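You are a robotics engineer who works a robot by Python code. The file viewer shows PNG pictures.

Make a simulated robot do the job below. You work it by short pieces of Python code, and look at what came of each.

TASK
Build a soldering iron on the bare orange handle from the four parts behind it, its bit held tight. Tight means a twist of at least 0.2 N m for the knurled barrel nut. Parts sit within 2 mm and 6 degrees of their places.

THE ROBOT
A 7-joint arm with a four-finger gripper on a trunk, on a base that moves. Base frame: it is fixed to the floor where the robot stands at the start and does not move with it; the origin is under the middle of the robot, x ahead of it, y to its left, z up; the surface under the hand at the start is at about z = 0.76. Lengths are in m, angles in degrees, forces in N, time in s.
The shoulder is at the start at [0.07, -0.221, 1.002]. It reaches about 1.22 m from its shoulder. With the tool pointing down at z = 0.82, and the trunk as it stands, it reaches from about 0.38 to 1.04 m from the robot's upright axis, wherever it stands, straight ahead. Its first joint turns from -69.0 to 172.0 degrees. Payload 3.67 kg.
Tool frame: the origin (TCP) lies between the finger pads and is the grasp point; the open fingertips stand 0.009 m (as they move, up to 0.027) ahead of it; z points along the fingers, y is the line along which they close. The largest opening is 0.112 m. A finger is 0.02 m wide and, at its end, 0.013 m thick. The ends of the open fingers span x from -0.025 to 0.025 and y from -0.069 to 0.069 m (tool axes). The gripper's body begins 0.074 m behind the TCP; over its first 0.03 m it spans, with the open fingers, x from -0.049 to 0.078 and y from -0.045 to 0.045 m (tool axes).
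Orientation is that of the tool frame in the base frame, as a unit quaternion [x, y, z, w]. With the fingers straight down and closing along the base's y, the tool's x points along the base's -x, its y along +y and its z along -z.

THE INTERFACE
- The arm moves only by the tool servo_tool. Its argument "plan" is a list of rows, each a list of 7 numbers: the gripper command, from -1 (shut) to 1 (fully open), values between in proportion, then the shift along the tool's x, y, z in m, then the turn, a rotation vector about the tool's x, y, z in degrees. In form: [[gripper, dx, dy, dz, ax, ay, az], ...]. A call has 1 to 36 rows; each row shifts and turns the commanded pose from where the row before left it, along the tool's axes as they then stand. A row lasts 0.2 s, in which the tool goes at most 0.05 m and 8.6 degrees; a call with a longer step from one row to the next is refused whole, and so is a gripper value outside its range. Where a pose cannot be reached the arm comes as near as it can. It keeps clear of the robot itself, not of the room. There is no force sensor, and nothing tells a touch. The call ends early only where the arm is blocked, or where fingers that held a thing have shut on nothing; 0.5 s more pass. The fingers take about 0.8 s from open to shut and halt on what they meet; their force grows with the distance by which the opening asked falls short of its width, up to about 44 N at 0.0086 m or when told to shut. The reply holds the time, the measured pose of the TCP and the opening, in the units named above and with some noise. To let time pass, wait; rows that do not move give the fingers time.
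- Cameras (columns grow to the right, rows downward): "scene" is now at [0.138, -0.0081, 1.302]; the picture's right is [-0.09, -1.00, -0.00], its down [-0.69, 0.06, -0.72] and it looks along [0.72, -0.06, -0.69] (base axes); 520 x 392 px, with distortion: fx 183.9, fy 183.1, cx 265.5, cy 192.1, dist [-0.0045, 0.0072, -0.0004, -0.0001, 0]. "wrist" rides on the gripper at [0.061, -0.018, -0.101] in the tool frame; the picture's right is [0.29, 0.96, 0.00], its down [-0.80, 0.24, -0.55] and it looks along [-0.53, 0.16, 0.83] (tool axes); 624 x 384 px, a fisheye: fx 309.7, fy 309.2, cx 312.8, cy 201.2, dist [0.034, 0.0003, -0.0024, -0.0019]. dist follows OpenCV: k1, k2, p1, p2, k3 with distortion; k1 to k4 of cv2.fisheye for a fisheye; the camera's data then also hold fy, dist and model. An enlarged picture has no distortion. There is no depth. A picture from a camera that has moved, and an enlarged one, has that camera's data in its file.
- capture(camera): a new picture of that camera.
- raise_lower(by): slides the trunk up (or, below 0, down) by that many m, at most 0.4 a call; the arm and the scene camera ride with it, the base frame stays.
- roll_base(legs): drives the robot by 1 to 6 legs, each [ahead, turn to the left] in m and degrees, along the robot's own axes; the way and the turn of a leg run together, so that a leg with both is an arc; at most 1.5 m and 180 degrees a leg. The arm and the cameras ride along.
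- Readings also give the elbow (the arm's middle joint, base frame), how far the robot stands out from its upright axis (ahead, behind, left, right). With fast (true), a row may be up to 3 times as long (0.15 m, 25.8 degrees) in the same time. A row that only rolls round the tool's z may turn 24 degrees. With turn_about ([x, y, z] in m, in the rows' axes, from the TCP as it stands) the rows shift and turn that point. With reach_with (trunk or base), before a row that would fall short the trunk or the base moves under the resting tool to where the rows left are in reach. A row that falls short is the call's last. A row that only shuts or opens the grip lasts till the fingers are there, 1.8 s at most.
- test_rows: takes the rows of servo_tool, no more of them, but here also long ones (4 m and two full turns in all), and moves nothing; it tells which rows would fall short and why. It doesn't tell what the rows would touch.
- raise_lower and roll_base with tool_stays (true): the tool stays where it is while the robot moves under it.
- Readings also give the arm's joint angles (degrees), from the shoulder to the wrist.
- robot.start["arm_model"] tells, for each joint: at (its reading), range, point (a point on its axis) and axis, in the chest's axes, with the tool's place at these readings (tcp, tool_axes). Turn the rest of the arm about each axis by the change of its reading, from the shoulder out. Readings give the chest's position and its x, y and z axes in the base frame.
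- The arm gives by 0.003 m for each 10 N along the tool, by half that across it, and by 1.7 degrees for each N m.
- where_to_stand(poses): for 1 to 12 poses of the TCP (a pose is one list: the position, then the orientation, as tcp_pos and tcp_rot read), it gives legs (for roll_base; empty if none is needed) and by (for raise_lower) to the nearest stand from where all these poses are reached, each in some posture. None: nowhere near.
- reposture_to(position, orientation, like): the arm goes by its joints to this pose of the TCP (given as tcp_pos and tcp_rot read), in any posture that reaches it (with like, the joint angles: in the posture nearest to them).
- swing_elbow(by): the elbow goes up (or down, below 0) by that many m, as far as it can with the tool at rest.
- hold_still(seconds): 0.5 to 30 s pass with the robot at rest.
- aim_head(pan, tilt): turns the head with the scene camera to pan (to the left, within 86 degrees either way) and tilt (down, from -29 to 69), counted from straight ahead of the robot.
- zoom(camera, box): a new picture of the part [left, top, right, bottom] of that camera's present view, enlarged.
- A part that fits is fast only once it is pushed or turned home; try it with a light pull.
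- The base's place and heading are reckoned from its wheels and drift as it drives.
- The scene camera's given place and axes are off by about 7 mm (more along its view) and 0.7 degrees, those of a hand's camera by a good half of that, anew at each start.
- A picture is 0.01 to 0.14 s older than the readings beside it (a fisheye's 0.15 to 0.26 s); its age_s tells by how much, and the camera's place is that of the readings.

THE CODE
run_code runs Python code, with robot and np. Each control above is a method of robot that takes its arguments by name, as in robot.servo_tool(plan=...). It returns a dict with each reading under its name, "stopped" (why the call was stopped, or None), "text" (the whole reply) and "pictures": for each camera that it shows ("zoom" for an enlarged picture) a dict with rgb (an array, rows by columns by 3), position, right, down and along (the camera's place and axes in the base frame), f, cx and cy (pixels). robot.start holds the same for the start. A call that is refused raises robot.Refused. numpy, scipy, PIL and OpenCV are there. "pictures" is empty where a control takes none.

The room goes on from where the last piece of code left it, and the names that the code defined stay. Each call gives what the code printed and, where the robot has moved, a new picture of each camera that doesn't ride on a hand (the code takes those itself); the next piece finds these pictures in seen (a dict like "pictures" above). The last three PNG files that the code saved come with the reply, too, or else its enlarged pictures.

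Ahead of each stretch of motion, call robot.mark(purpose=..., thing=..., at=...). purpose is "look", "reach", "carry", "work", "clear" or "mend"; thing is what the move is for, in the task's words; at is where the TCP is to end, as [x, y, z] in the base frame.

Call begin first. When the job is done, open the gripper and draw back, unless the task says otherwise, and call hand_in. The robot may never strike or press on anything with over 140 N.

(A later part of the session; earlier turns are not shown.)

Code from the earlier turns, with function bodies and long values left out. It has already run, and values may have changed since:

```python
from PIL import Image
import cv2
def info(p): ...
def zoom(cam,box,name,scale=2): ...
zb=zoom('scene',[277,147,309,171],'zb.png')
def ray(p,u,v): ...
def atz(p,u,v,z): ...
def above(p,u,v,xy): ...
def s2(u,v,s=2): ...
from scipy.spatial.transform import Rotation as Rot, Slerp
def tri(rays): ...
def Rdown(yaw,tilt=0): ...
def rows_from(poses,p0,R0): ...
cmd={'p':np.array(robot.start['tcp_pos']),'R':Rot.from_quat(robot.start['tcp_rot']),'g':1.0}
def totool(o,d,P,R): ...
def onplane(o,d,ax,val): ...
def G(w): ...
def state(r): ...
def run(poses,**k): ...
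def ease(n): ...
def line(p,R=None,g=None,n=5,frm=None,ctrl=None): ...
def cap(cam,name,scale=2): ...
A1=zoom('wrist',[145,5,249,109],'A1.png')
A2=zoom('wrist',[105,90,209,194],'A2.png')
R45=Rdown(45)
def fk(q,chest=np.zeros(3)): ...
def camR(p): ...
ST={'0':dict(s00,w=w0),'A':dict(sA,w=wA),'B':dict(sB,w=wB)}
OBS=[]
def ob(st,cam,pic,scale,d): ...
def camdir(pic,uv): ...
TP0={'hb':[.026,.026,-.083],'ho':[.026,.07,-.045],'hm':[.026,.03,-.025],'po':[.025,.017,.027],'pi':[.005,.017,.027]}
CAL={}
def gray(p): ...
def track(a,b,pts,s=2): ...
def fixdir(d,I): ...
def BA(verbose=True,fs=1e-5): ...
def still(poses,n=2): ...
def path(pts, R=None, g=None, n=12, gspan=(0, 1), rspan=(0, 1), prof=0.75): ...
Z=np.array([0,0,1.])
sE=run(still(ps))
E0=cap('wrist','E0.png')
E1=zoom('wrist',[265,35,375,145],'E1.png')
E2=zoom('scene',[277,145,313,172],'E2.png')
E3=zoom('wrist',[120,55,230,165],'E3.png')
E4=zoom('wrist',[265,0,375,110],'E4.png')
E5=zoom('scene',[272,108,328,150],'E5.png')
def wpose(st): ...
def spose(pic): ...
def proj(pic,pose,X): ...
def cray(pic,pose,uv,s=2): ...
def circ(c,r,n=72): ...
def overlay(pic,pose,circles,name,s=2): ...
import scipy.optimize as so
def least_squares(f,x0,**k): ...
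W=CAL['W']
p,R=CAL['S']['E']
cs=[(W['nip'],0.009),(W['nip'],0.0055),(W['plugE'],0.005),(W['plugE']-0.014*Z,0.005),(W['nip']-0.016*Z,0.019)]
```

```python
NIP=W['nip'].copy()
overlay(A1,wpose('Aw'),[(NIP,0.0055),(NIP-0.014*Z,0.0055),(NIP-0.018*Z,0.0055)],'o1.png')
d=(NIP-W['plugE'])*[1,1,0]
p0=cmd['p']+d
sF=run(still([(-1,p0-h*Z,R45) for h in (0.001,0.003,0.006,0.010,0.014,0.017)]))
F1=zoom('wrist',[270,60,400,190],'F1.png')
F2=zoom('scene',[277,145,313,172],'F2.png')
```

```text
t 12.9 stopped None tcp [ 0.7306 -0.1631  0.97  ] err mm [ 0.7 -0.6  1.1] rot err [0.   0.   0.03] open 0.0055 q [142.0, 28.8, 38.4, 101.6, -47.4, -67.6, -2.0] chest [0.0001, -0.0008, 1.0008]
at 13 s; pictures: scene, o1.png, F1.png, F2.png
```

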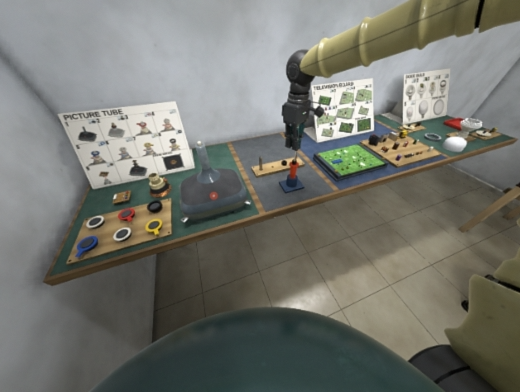

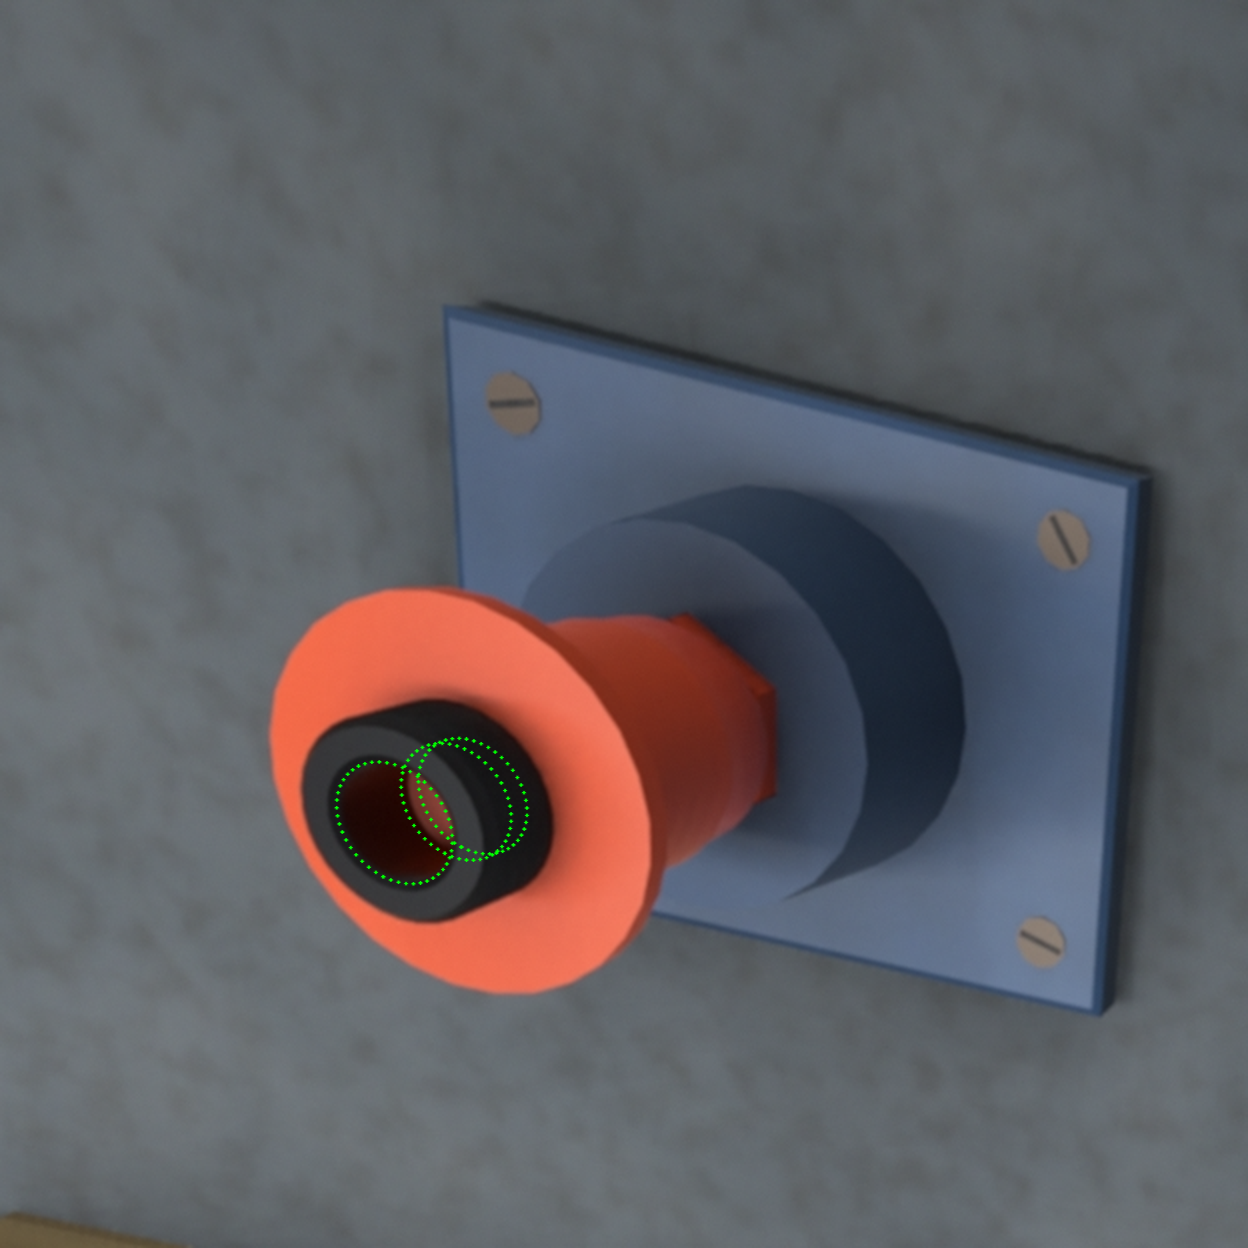

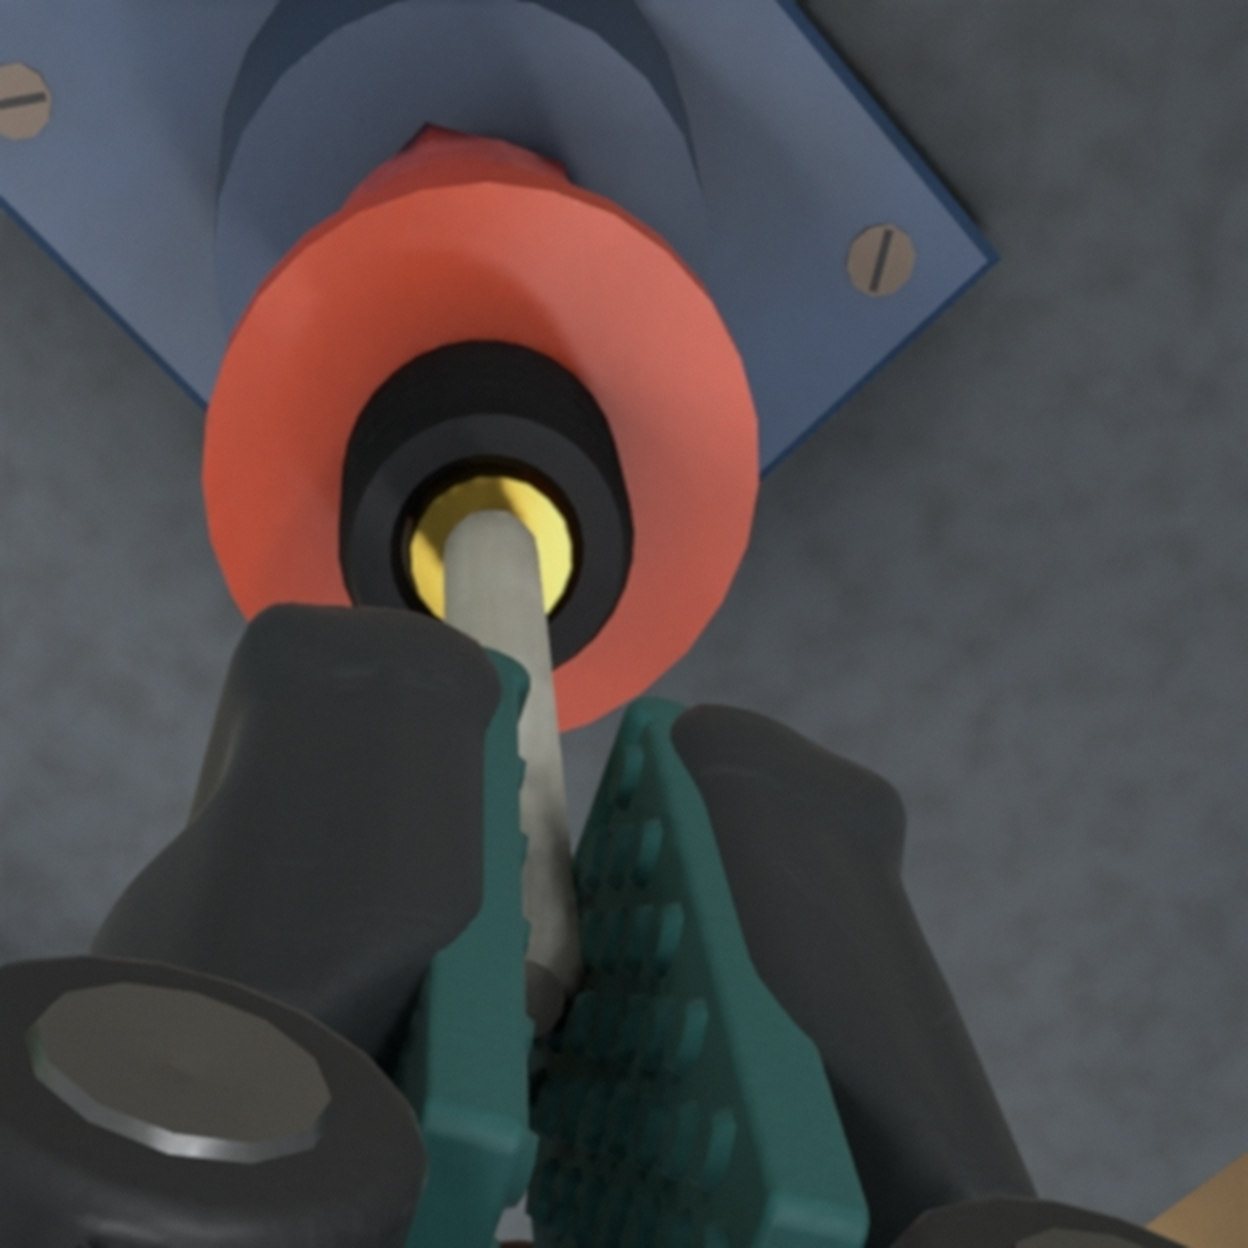

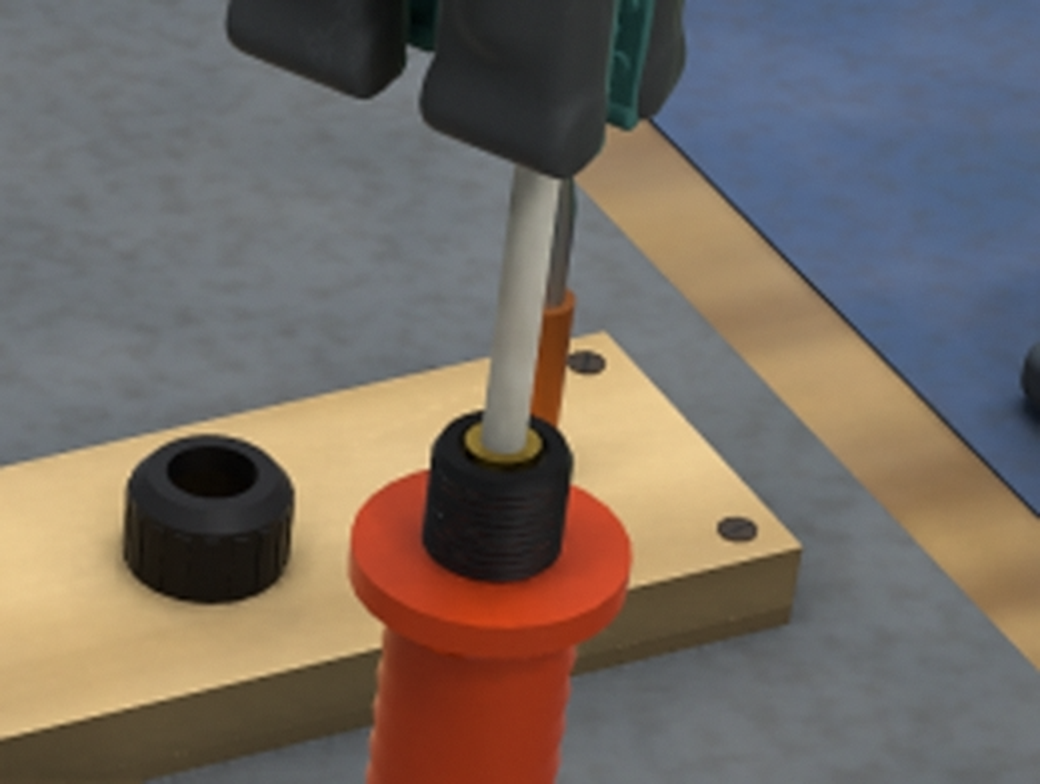

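```python
robot.mark(purpose='work',thing='ceramic heater',at=(cmd['p']-0.002*Z).tolist())
p0=cmd['p']+np.array([0.0002,-0.0001,0])
sG=run(still([(-1,p0-h*Z,R45) for h in (0.0025,0.005,0.0075)]))
G1=zoom('wrist',[270,60,400,190],'G1.png')
G2=zoom('scene',[277,145,313,172],'G2.png')
print(track(F1,G1,[(881,260),(490,415),(490,480),(545,990)]),track(F2,G2,[(565,170),(620,120),(503,455),(736,528),(490,640)]))
```

```text
t 14.0 stopped None tcp [ 0.7293 -0.1624  0.9679] err mm [-0.8  0.2  6.5] rot err [-0.26  0.02 -0.08] open 0.0055 q [141.5, 28.9, 38.8, 101.6, -47.9, -67.9, -1.6] chest [0.0004, 0.0004, 1.0026]
[[ 2.2951  1.3106]
 [-1.6641  2.5033]
 [-2.4681 -0.3107]
 [ 0.5802  0.5056]] [[-2.4754  6.1408]
 [-3.5124  5.9178]
 [-2.2444  4.9279]
 [-0.5749  1.5121]
 [-2.978   1.0677]]
at 14 s; pictures: scene, G1.png, G2.png
```

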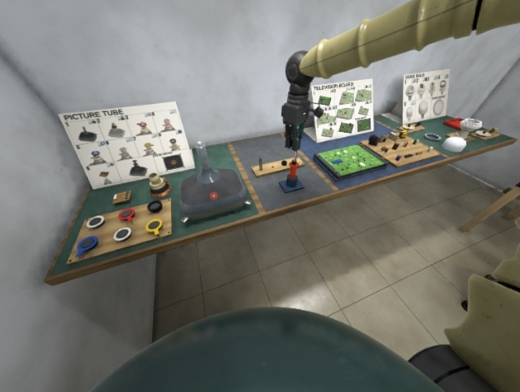

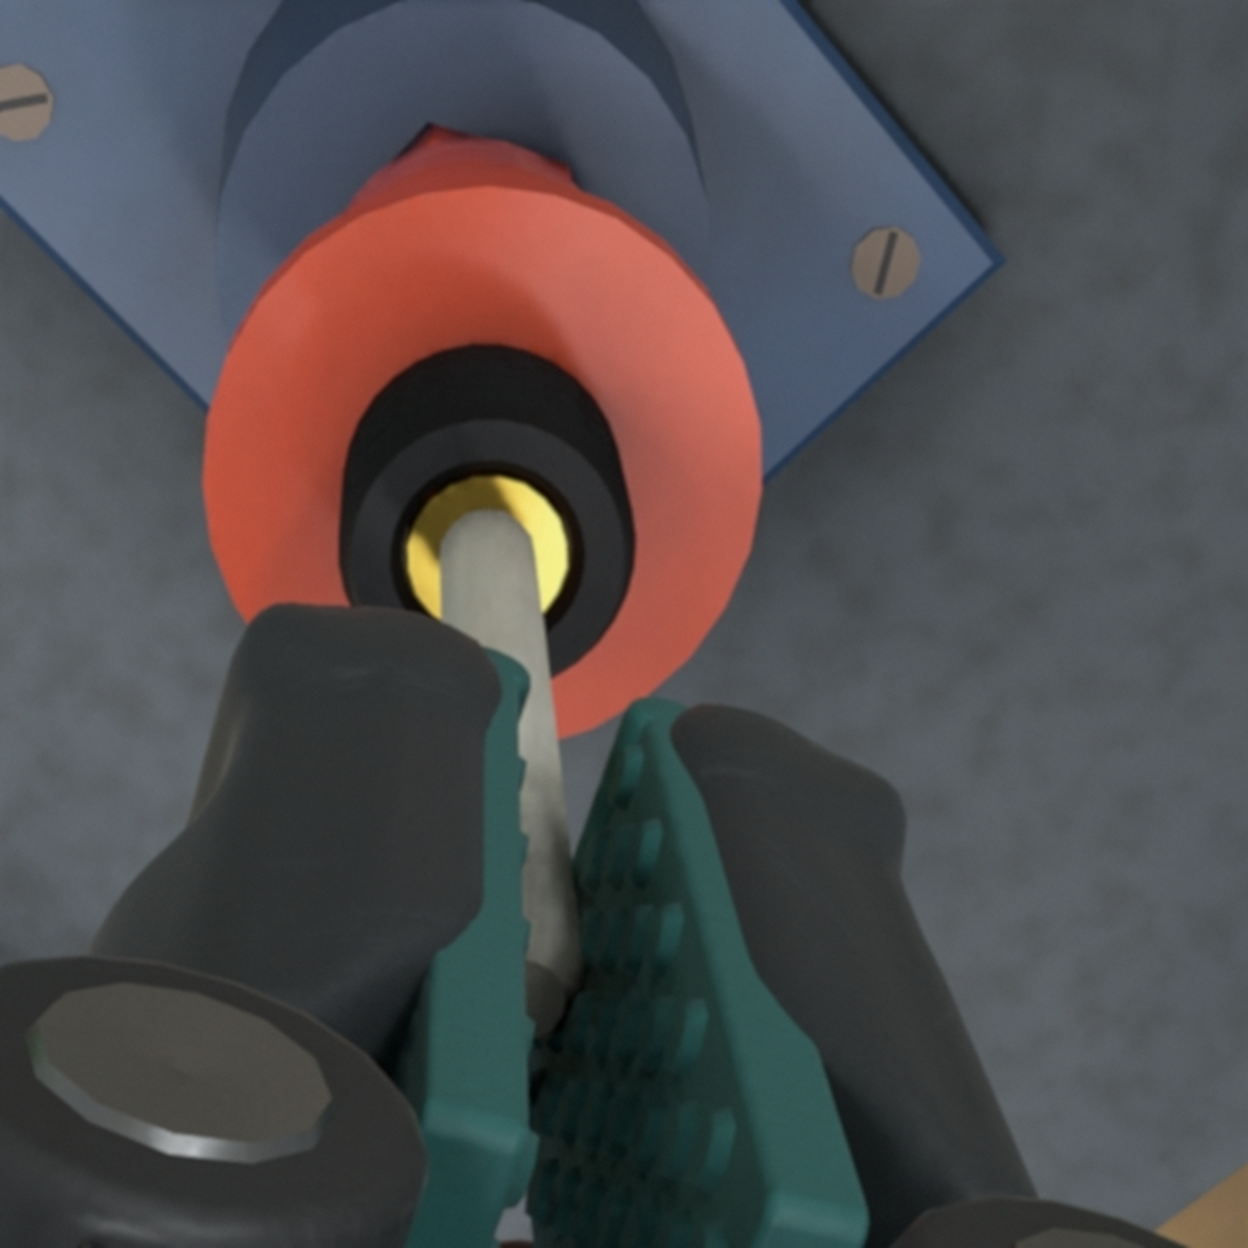

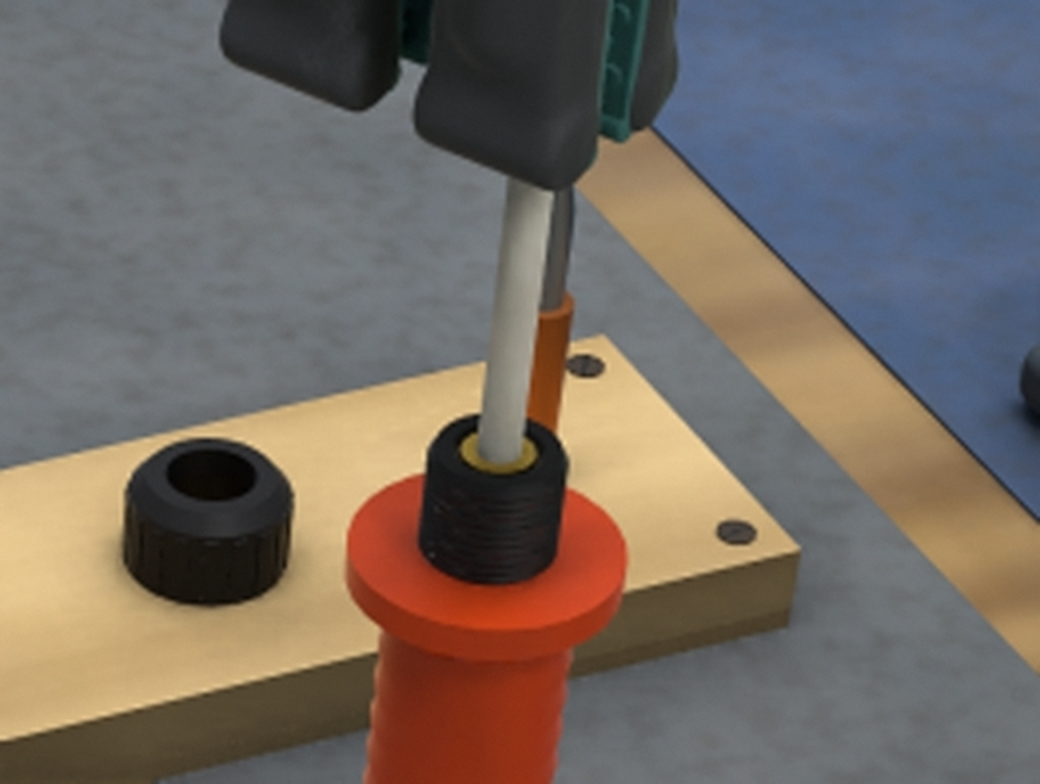

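```python
p0=cmd['p'].copy()
sH=run(still([(-1,p0+h*Z,R45) for h in (0.0045,0.0085)]))
H1=zoom('wrist',[270,60,400,190],'H1.png')
H2=zoom('scene',[277,145,313,172],'H2.png')
print(track(G1,H1,[(885,262),(490,420),(490,480),(545,990)]),track(F2,H2,[(565,170),(620,120),(503,455),(736,528),(490,640)]))
```

```text
t 14.9 stopped None tcp [ 0.7315 -0.1626  0.971 ] err mm [ 1.4 -0.   1.1] rot err [-0.04  0.11  0.03] open 0.0055 q [141.8, 29.0, 38.8, 101.5, -47.6, -68.0, -1.9] chest [0.0005, -0.0008, 1.0013]
[[-0.7611 -3.8124]
 [ 2.3406  0.3423]
 [ 0.5412  0.1281]
 [-0.5156 -0.4503]] [[-0.0464 -6.3226]
 [ 0.1618 -6.0763]
 [ 0.4265 -6.5016]
 [ 0.0488 -0.065 ]
 [ 1.3231 -9.7987]]
at 15 s; pictures: scene, H1.png, H2.png
```

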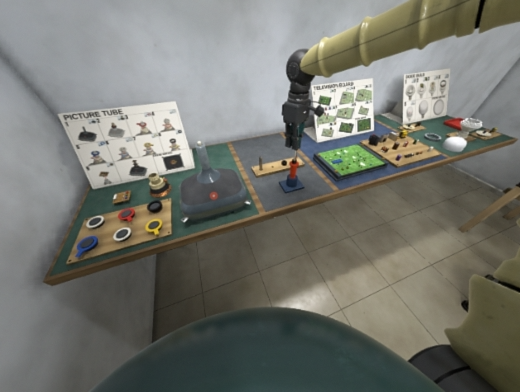

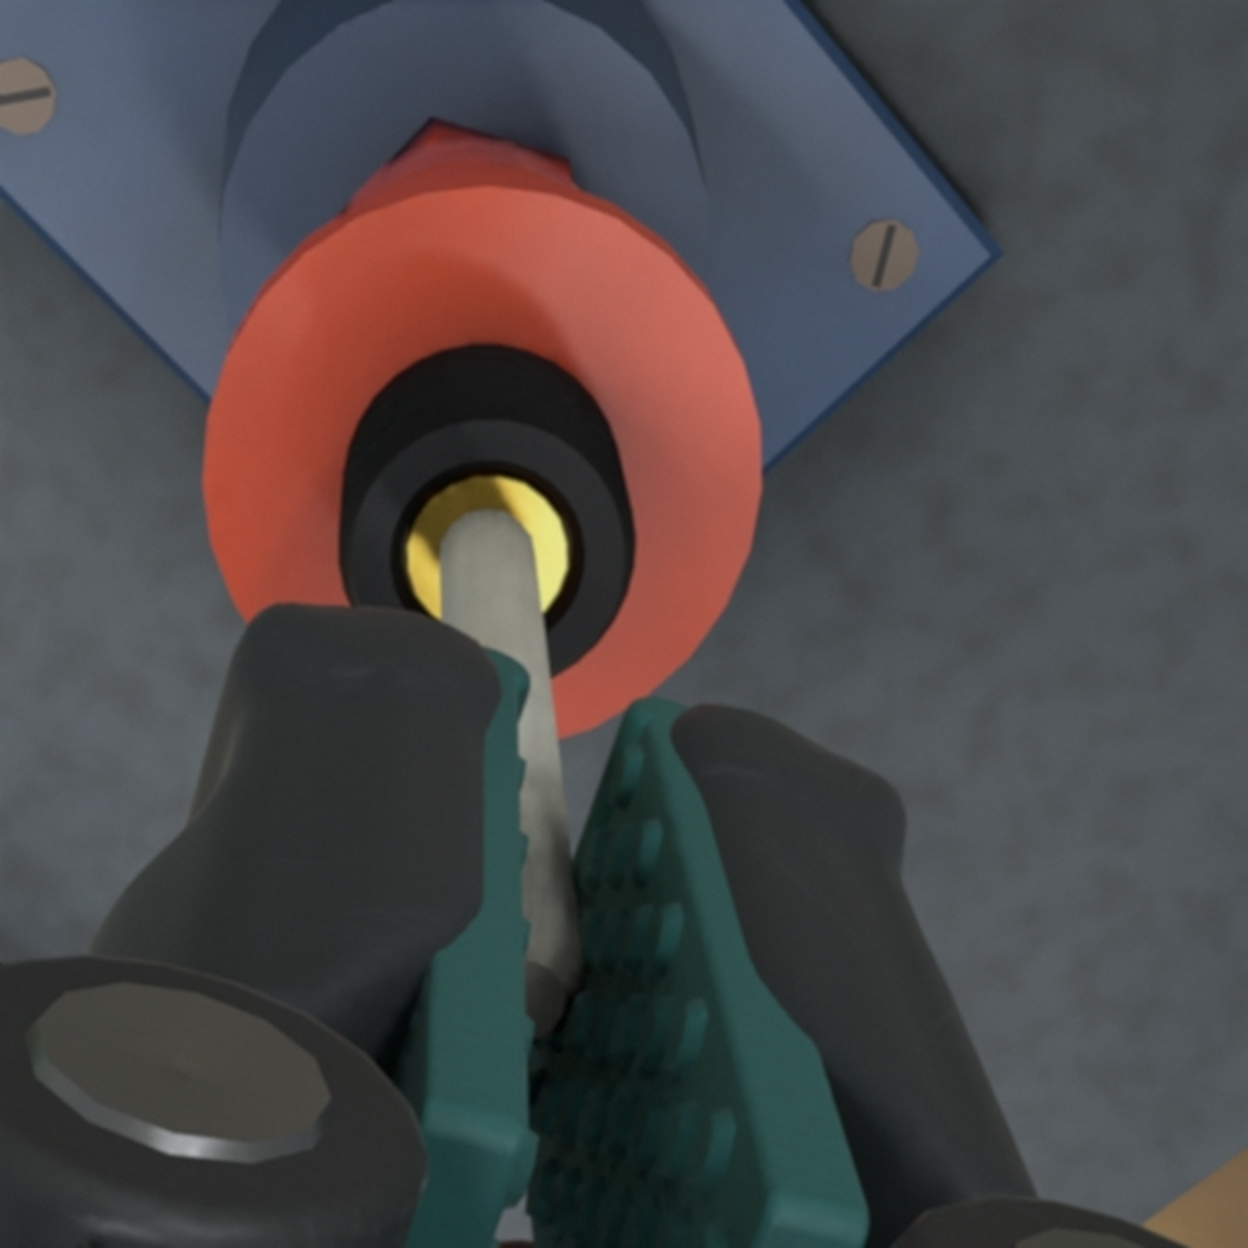

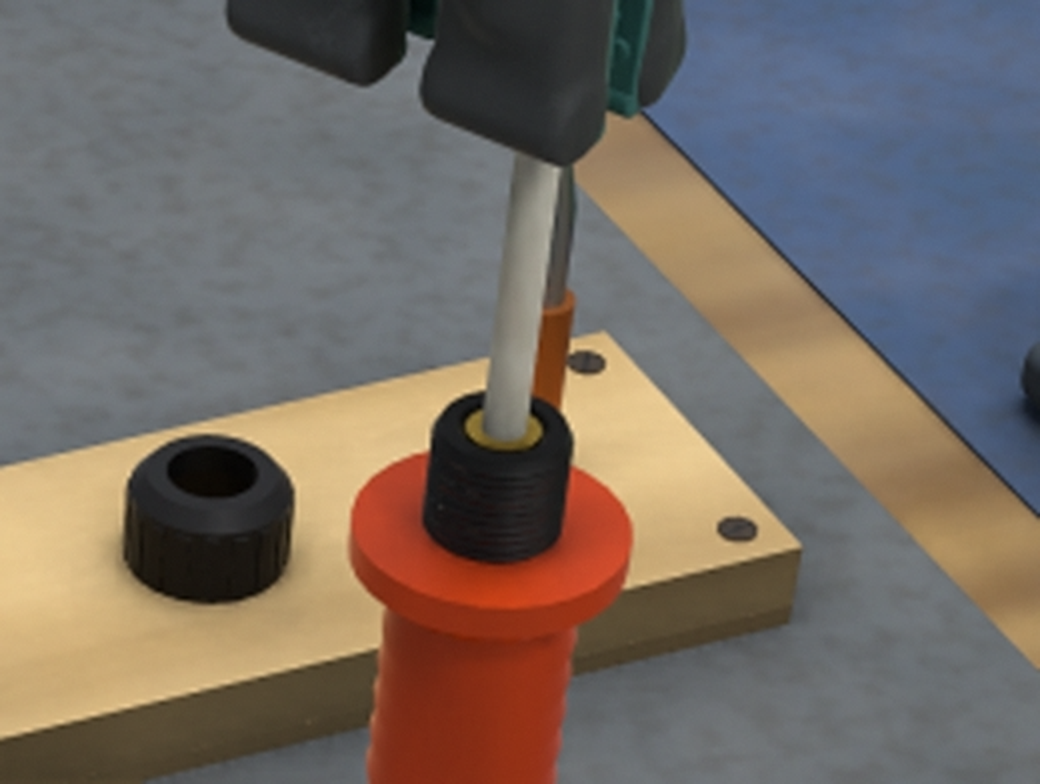

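```python
p0=cmd['p']-0.0033*Z
robot.mark(purpose='clear',thing='ceramic heater',at=p0.tolist())
sI=run([(-1,p0+0.0013*Z,R45),(-1,p0,R45),(-1,p0,R45),(G(0.028),p0,R45)])
W=CAL['W']; BIT=(W['tip']+W['bsh'])/2
tgt=np.array([BIT[0],BIT[1],0.821])-R45.apply([0.016,0,0])
off=np.array([0.0003,-0.0003,0.001])
robot.mark(purpose='reach',thing='bit',at=tgt.tolist())
t=tgt-off
ps=path([cmd['p']+0.02*Z,cmd['p']+0.06*Z,t+0.16*Z,t+0.05*Z,t],n=15,prof=0.85)
print(np.array([q[1] for q in ps]))
sJ=run(still(ps))
J0=cap('wrist','J0.png')
J1=zoom('wrist',[270,100,400,230],'J1.png')
J2=zoom('scene',[270,138,318,174],'J2.png')
```

```text
t 16.0 stopped None tcp [ 0.7309 -0.1631  0.9669] err mm [ 0.8 -0.5  0.3] rot err [0.06 0.15 0.03] open 0.0281 q [141.6, 28.9, 38.6, 101.7, -47.7, -67.6, -1.8] chest [0.0004, -0.0008, 1.0014]
[[ 0.7301 -0.1626  0.9735]
 [ 0.7301 -0.1626  0.9869]
 [ 0.7301 -0.1626  1.0064]
 [ 0.7494 -0.1683  1.0158]
 [ 0.7772 -0.1766  1.0118]
 [ 0.8077 -0.1857  1.0041]
 [ 0.8391 -0.1951  0.9927]
 [ 0.868  -0.2037  0.9744]
 [ 0.8871 -0.2093  0.9464]
 [ 0.8905 -0.2104  0.9141]
 [ 0.8905 -0.2104  0.8848]
 [ 0.8905 -0.2104  0.8599]
 [ 0.8905 -0.2104  0.8403]
 [ 0.8905 -0.2104  0.8269]
 [ 0.8905 -0.2104  0.82  ]]
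t 19.8 stopped None tcp [ 0.8895 -0.2112  0.8203] err mm [-1.  -0.8  0.3] rot err [0.06 0.15 0.03] open 0.0281 q [121.6, 24.2, 37.8, 78.4, -50.1, -64.2, -14.0] chest [0.0006, -0.0008, 1.0013]
at 20 s; pictures: scene, J0.png, J1.png, J2.png
```

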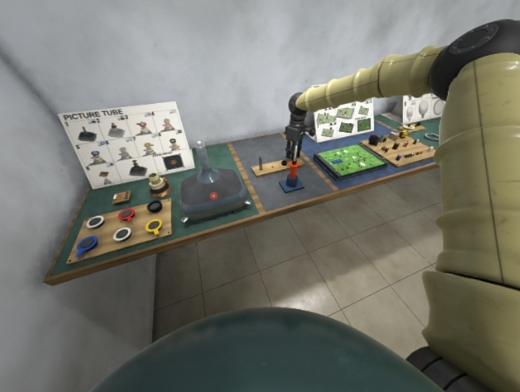

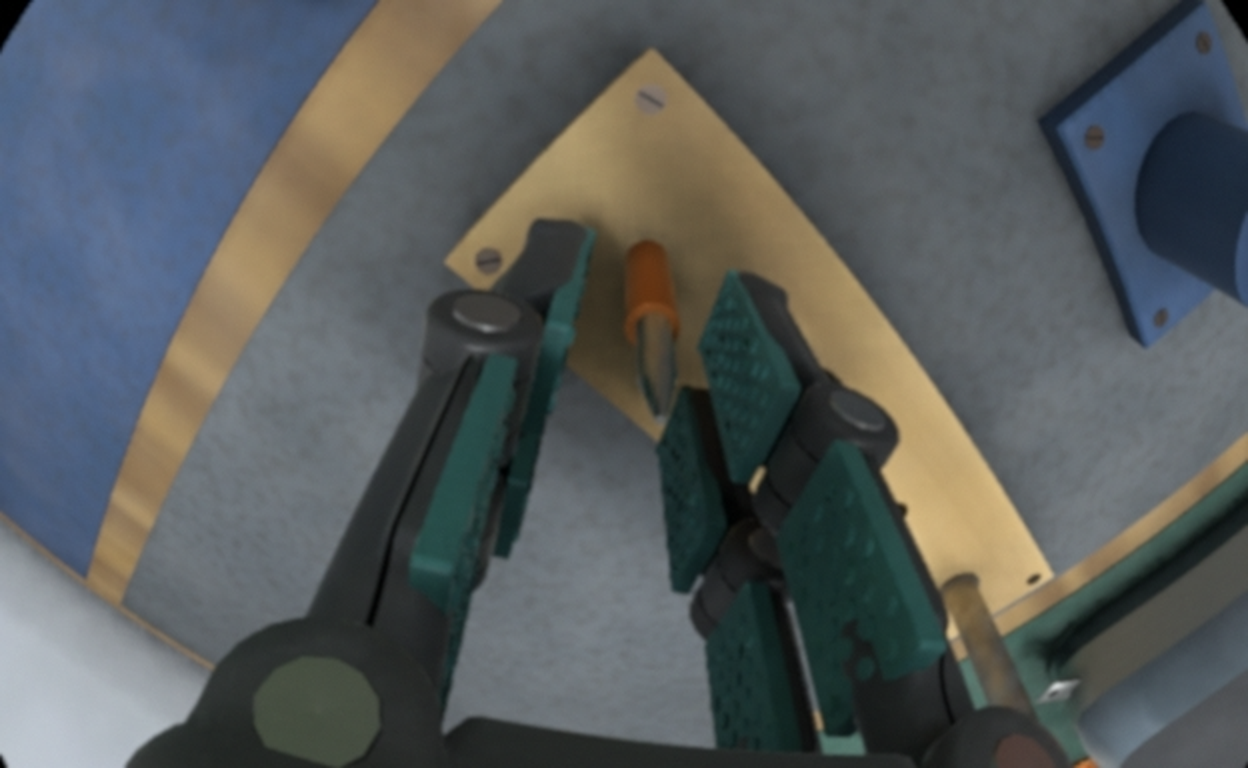

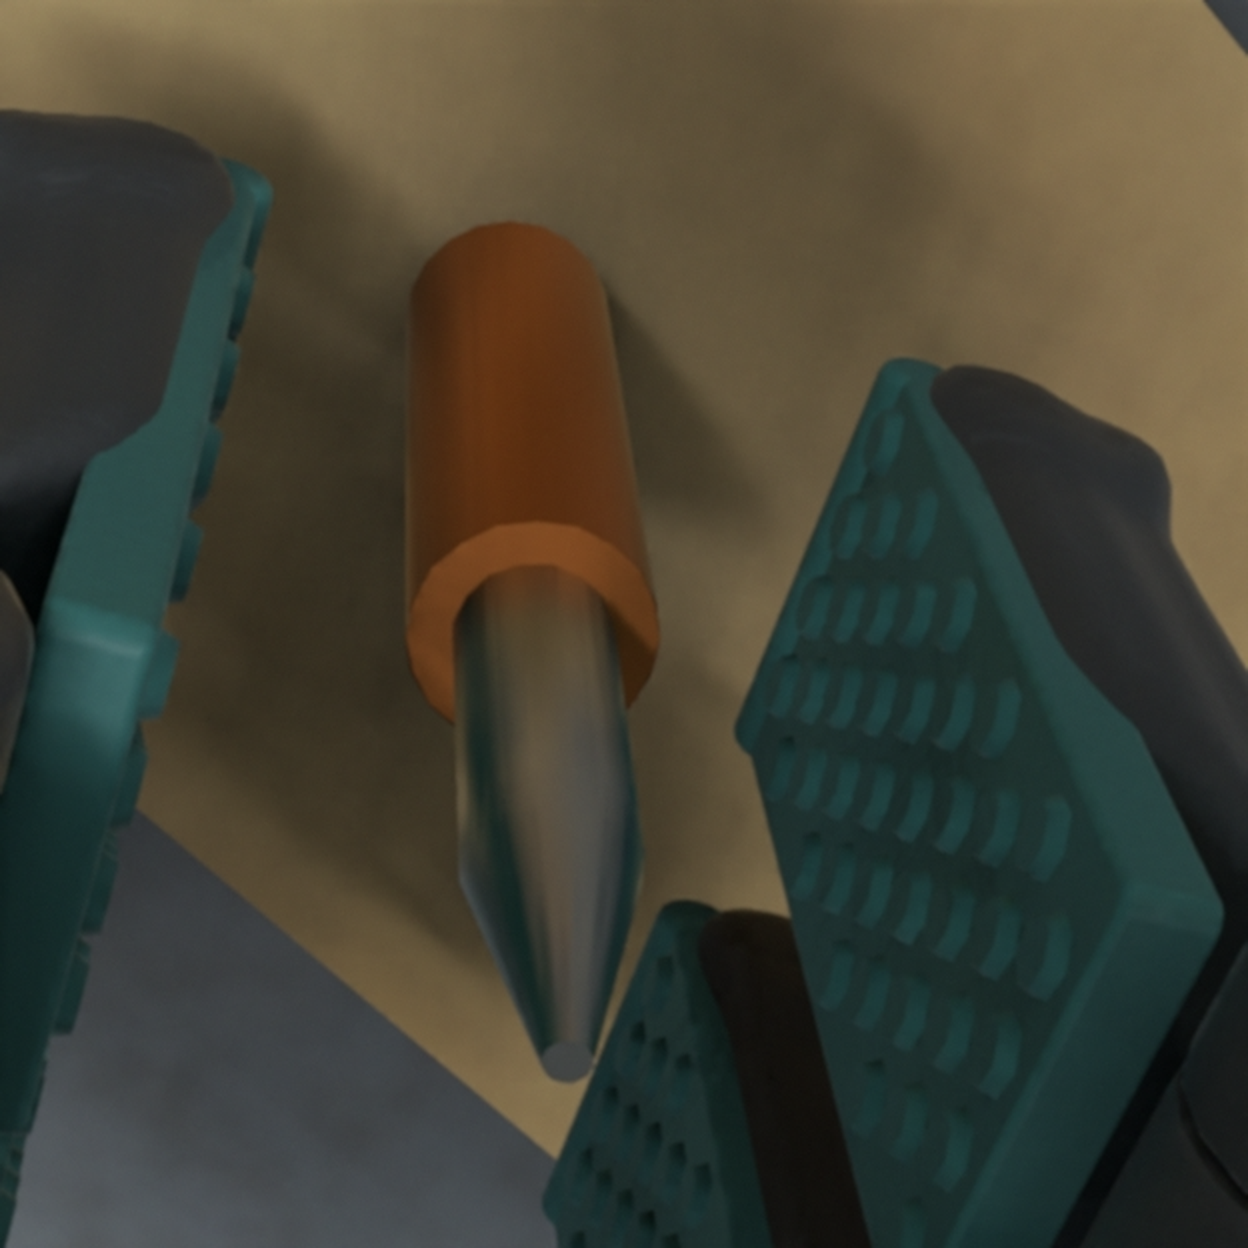

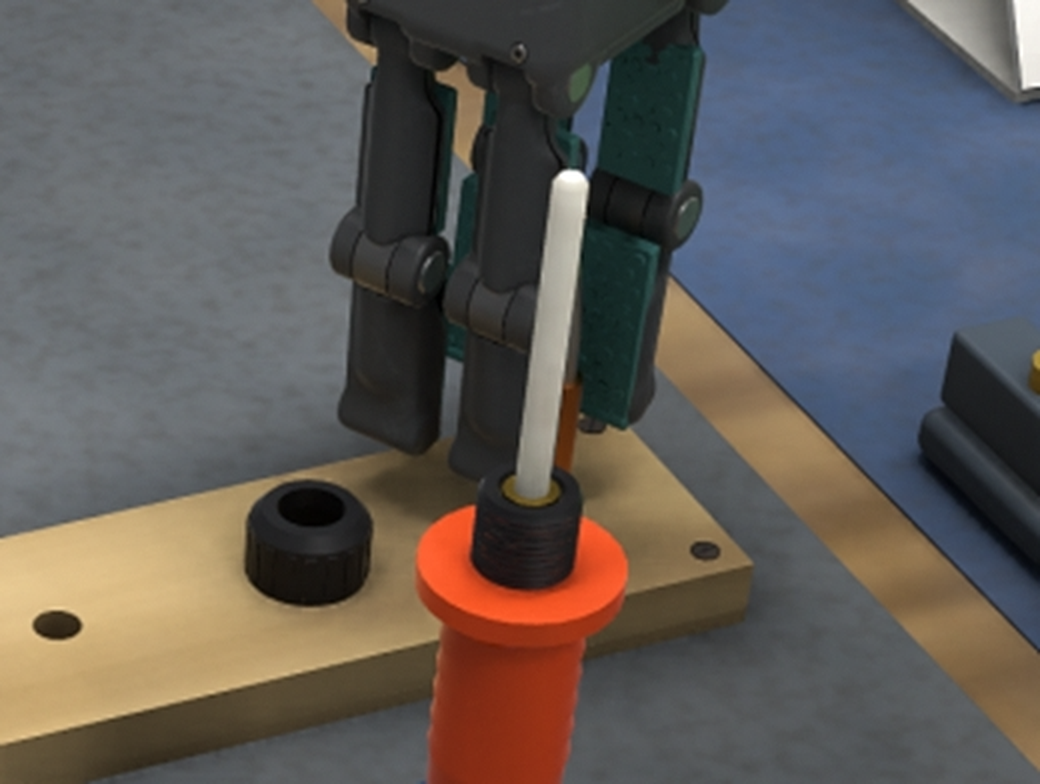

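```python
def locate(st,obs):
    # hand pose from wrist sightings of known points, with the readings as prior
    def res(x):
        p=st['p']+x[:3];R=Rot.from_rotvec(x[3:])*st['R'];C,M=wpose((p,R));out=[x[:3]/0.0008,x[3:]/np.radians(.12)]
        for pic,uv,X in obs:
            X=CAL['W'][X] if isinstance(X,str) else X
            v=M.inv().apply(X-C);L=np.linalg.norm(v);out.append((v-camdir(pic,s2(*uv))*L)/(0.0003 if pic.get('model') else 0.00015))
        return np.concatenate(out)
    s=so.least_squares(res,np.zeros(6),method='lm');p=st['p']+s.x[:3];R=Rot.from_rotvec(s.x[3:])*st['R']
    print('located',p,'vs cmd',np.round((p-st['cp'])*1e3,2),np.round((R*st['cR'].inv()).as_rotvec(degrees=True),2),'cost',round(s.cost,1))
    return p,R
pJ=locate(sJ,[(J1,(567,1061),'tip'),(J1,(533,635),'bsh'),(J0,(650,99),'bFR'),(J0,(488,261),'bBR'),(J0,(1034,579),'bFL')])
for n in['tip','bsh']:print(n,pJ[1].inv().apply(W[n]-pJ[0]))
o,d=cray(J2,spose(J2),(570,177));print('heater top',onplane(o,d,2,NIP[2]+0.062), 'plug',onplane(*cray(J2,spose(J2),(532,491)),2,NIP[2]))
```

```text
located [ 0.8905 -0.211   0.8204] vs cmd [-0.01 -0.65  0.35] [0.22 0.27 0.09] cost 5.2
tip [ 0.0154  0.     -0.0267]
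bsh [0.0157 0.0002 0.003 ]
heater top [ 0.7206 -0.174   0.9609] plug [ 0.7192 -0.174   0.8989]
at 20 s; pictures: none, as the robot has not moved
```

```python
sK=run(still([(G(0.013),cmd['p'],R45),(-1,cmd['p'],R45)],2))
K1=zoom('wrist',[270,100,400,230],'K1.png')
if 0.006<sK['open']<0.0105:
    hov=np.array([NIP[0],NIP[1]-0.0002,1.015])-R45.apply([0.0156,0,0])-np.array([0.0007,-0.0005,0.0008])
    robot.mark(purpose='carry',thing='bit',at=(hov-0.045*Z).tolist())
    ps=path([cmd['p']+0.05*Z,cmd['p']+0.215*Z,hov+0.025*Z,hov],n=16,prof=0.9)
    sL=run(still(ps))
    L1=zoom('wrist',[260,70,400,210],'L1.png')
    L2=zoom('scene',[279,130,315,157],'L2.png')
```

```text
t 21.2 stopped None tcp [ 0.889  -0.2117  0.8204] err mm [-1.5 -1.3  0.4] rot err [0.06 0.15 0.03] open 0.0106 q [121.6, 24.3, 37.7, 78.5, -50.1, -64.2, -14.0] chest [0.0006, -0.0008, 1.0013]
at 21 s; pictures: scene, K1.png
```

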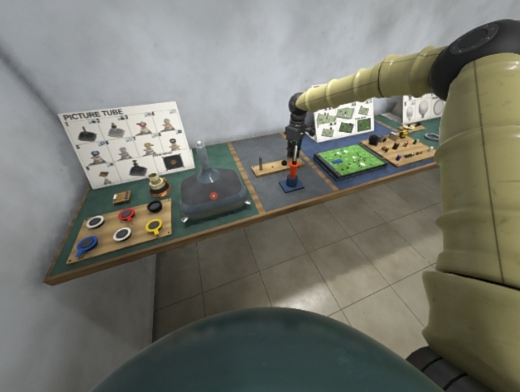

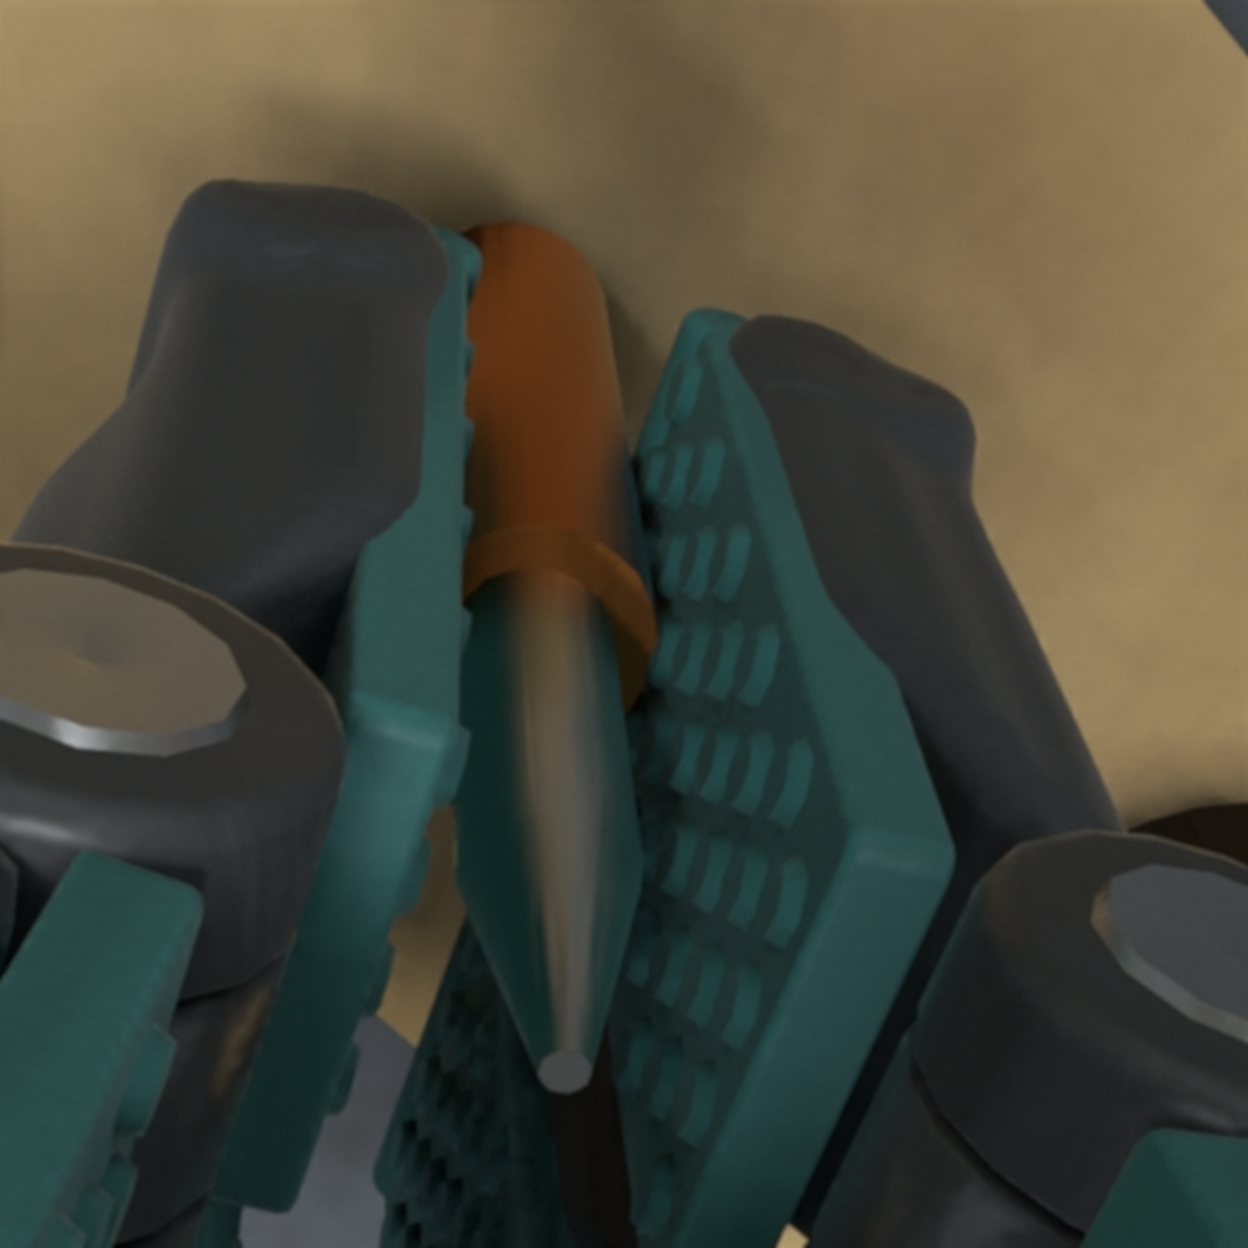

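```python
print(sK['r']['text'])
sK2=run([(-1,cmd['p'],R45)]*2)
K2=zoom('wrist',[270,100,400,230],'K2.png')
print(track(K1,K2,[(565,1071),(700,320),(470,260),(900,860),(400,720)]))
```

```text
clock: 21.2
tcp_pos: [0.889, -0.2117, 0.8204]
tcp_rot: [-0.383, 0.924, 0.001, -0.001]
opening: 0.0106
joint angles: [121.6, 24.3, 37.7, 78.5, -50.1, -64.2, -14.0]
elbow: [0.4954, -0.412, 1.2286]
joints allow a turn about the tool's z of: [240.0, -160.0]
trunk travel left (down, up): [-0.45, 0.39]
robot x, y, heading: [0.0008, 0.0022, 0.1]
stands out: [0.955, 0.28, 0.3, 0.512]
chest position: [0.0006, -0.0008, 1.0013]
chest axes: [[1.0, 0.0, -0.0003], [0.0, 1.0, 0.0004], [0.0003, -0.0004, 1.0]]
head pan, tilt: [-5.2, 43.8]
t 21.7 stopped None tcp [ 0.889  -0.2117  0.8204] err mm [-1.5 -1.3  0.4] rot err [0.06 0.15 0.03] open 0.0106 q [121.6, 24.3, 37.7, 78.5, -50.1, -64.2, -14.0] chest [0.0006, -0.0008, 1.0013]
[[  -0.0059   -0.0691]
 [  -0.1106   -0.3234]
 [   0.0077    0.0956]
 [-160.1125  -21.7081]
 [   1.7753    0.981 ]]
at 22 s; pictures: scene, K2.png
```

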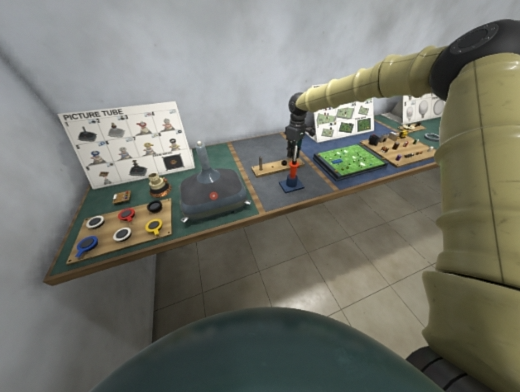

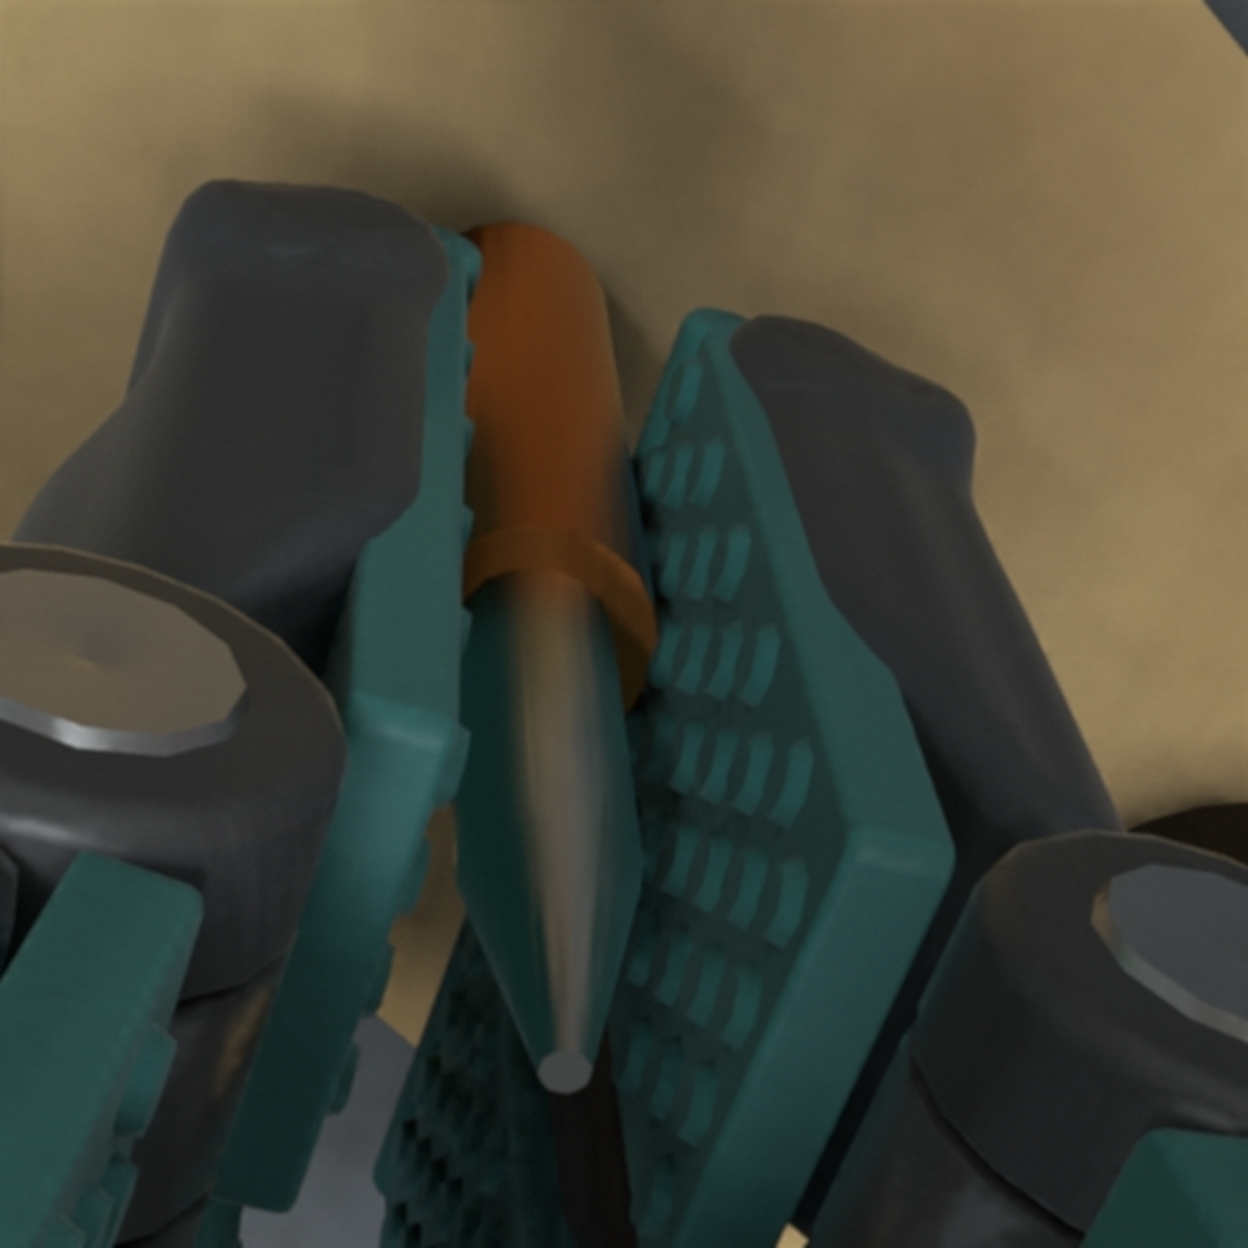

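```python
hov=np.array([NIP[0],NIP[1]-0.0002,1.015])-R45.apply([0.0156,0,0])-np.array([0.0007,-0.0005,0.0008])
robot.mark(purpose='carry',thing='bit',at=(hov-0.045*Z).tolist())
ps=path([cmd['p']+0.05*Z,cmd['p']+0.215*Z,hov+0.025*Z,hov],n=17,prof=0.95)
sL=run(still(ps))
L0=zoom('wrist',[270,100,400,230],'L0.png')
L1=zoom('wrist',[265,40,385,160],'L1.png')
L2=zoom('scene',[279,130,319,166],'L2.png')
```

```text
t 25.7 stopped None tcp [ 0.7302 -0.1634  1.0151] err mm [ 0.1 -0.9  0.9] rot err [0.06 0.15 0.03] open 0.0106 q [143.7, 29.2, 40.3, 99.5, -45.8, -72.0, -3.0] chest [0.0005, -0.0008, 1.0018]
at 26 s; pictures: scene, L0.png, L1.png, L2.png
```

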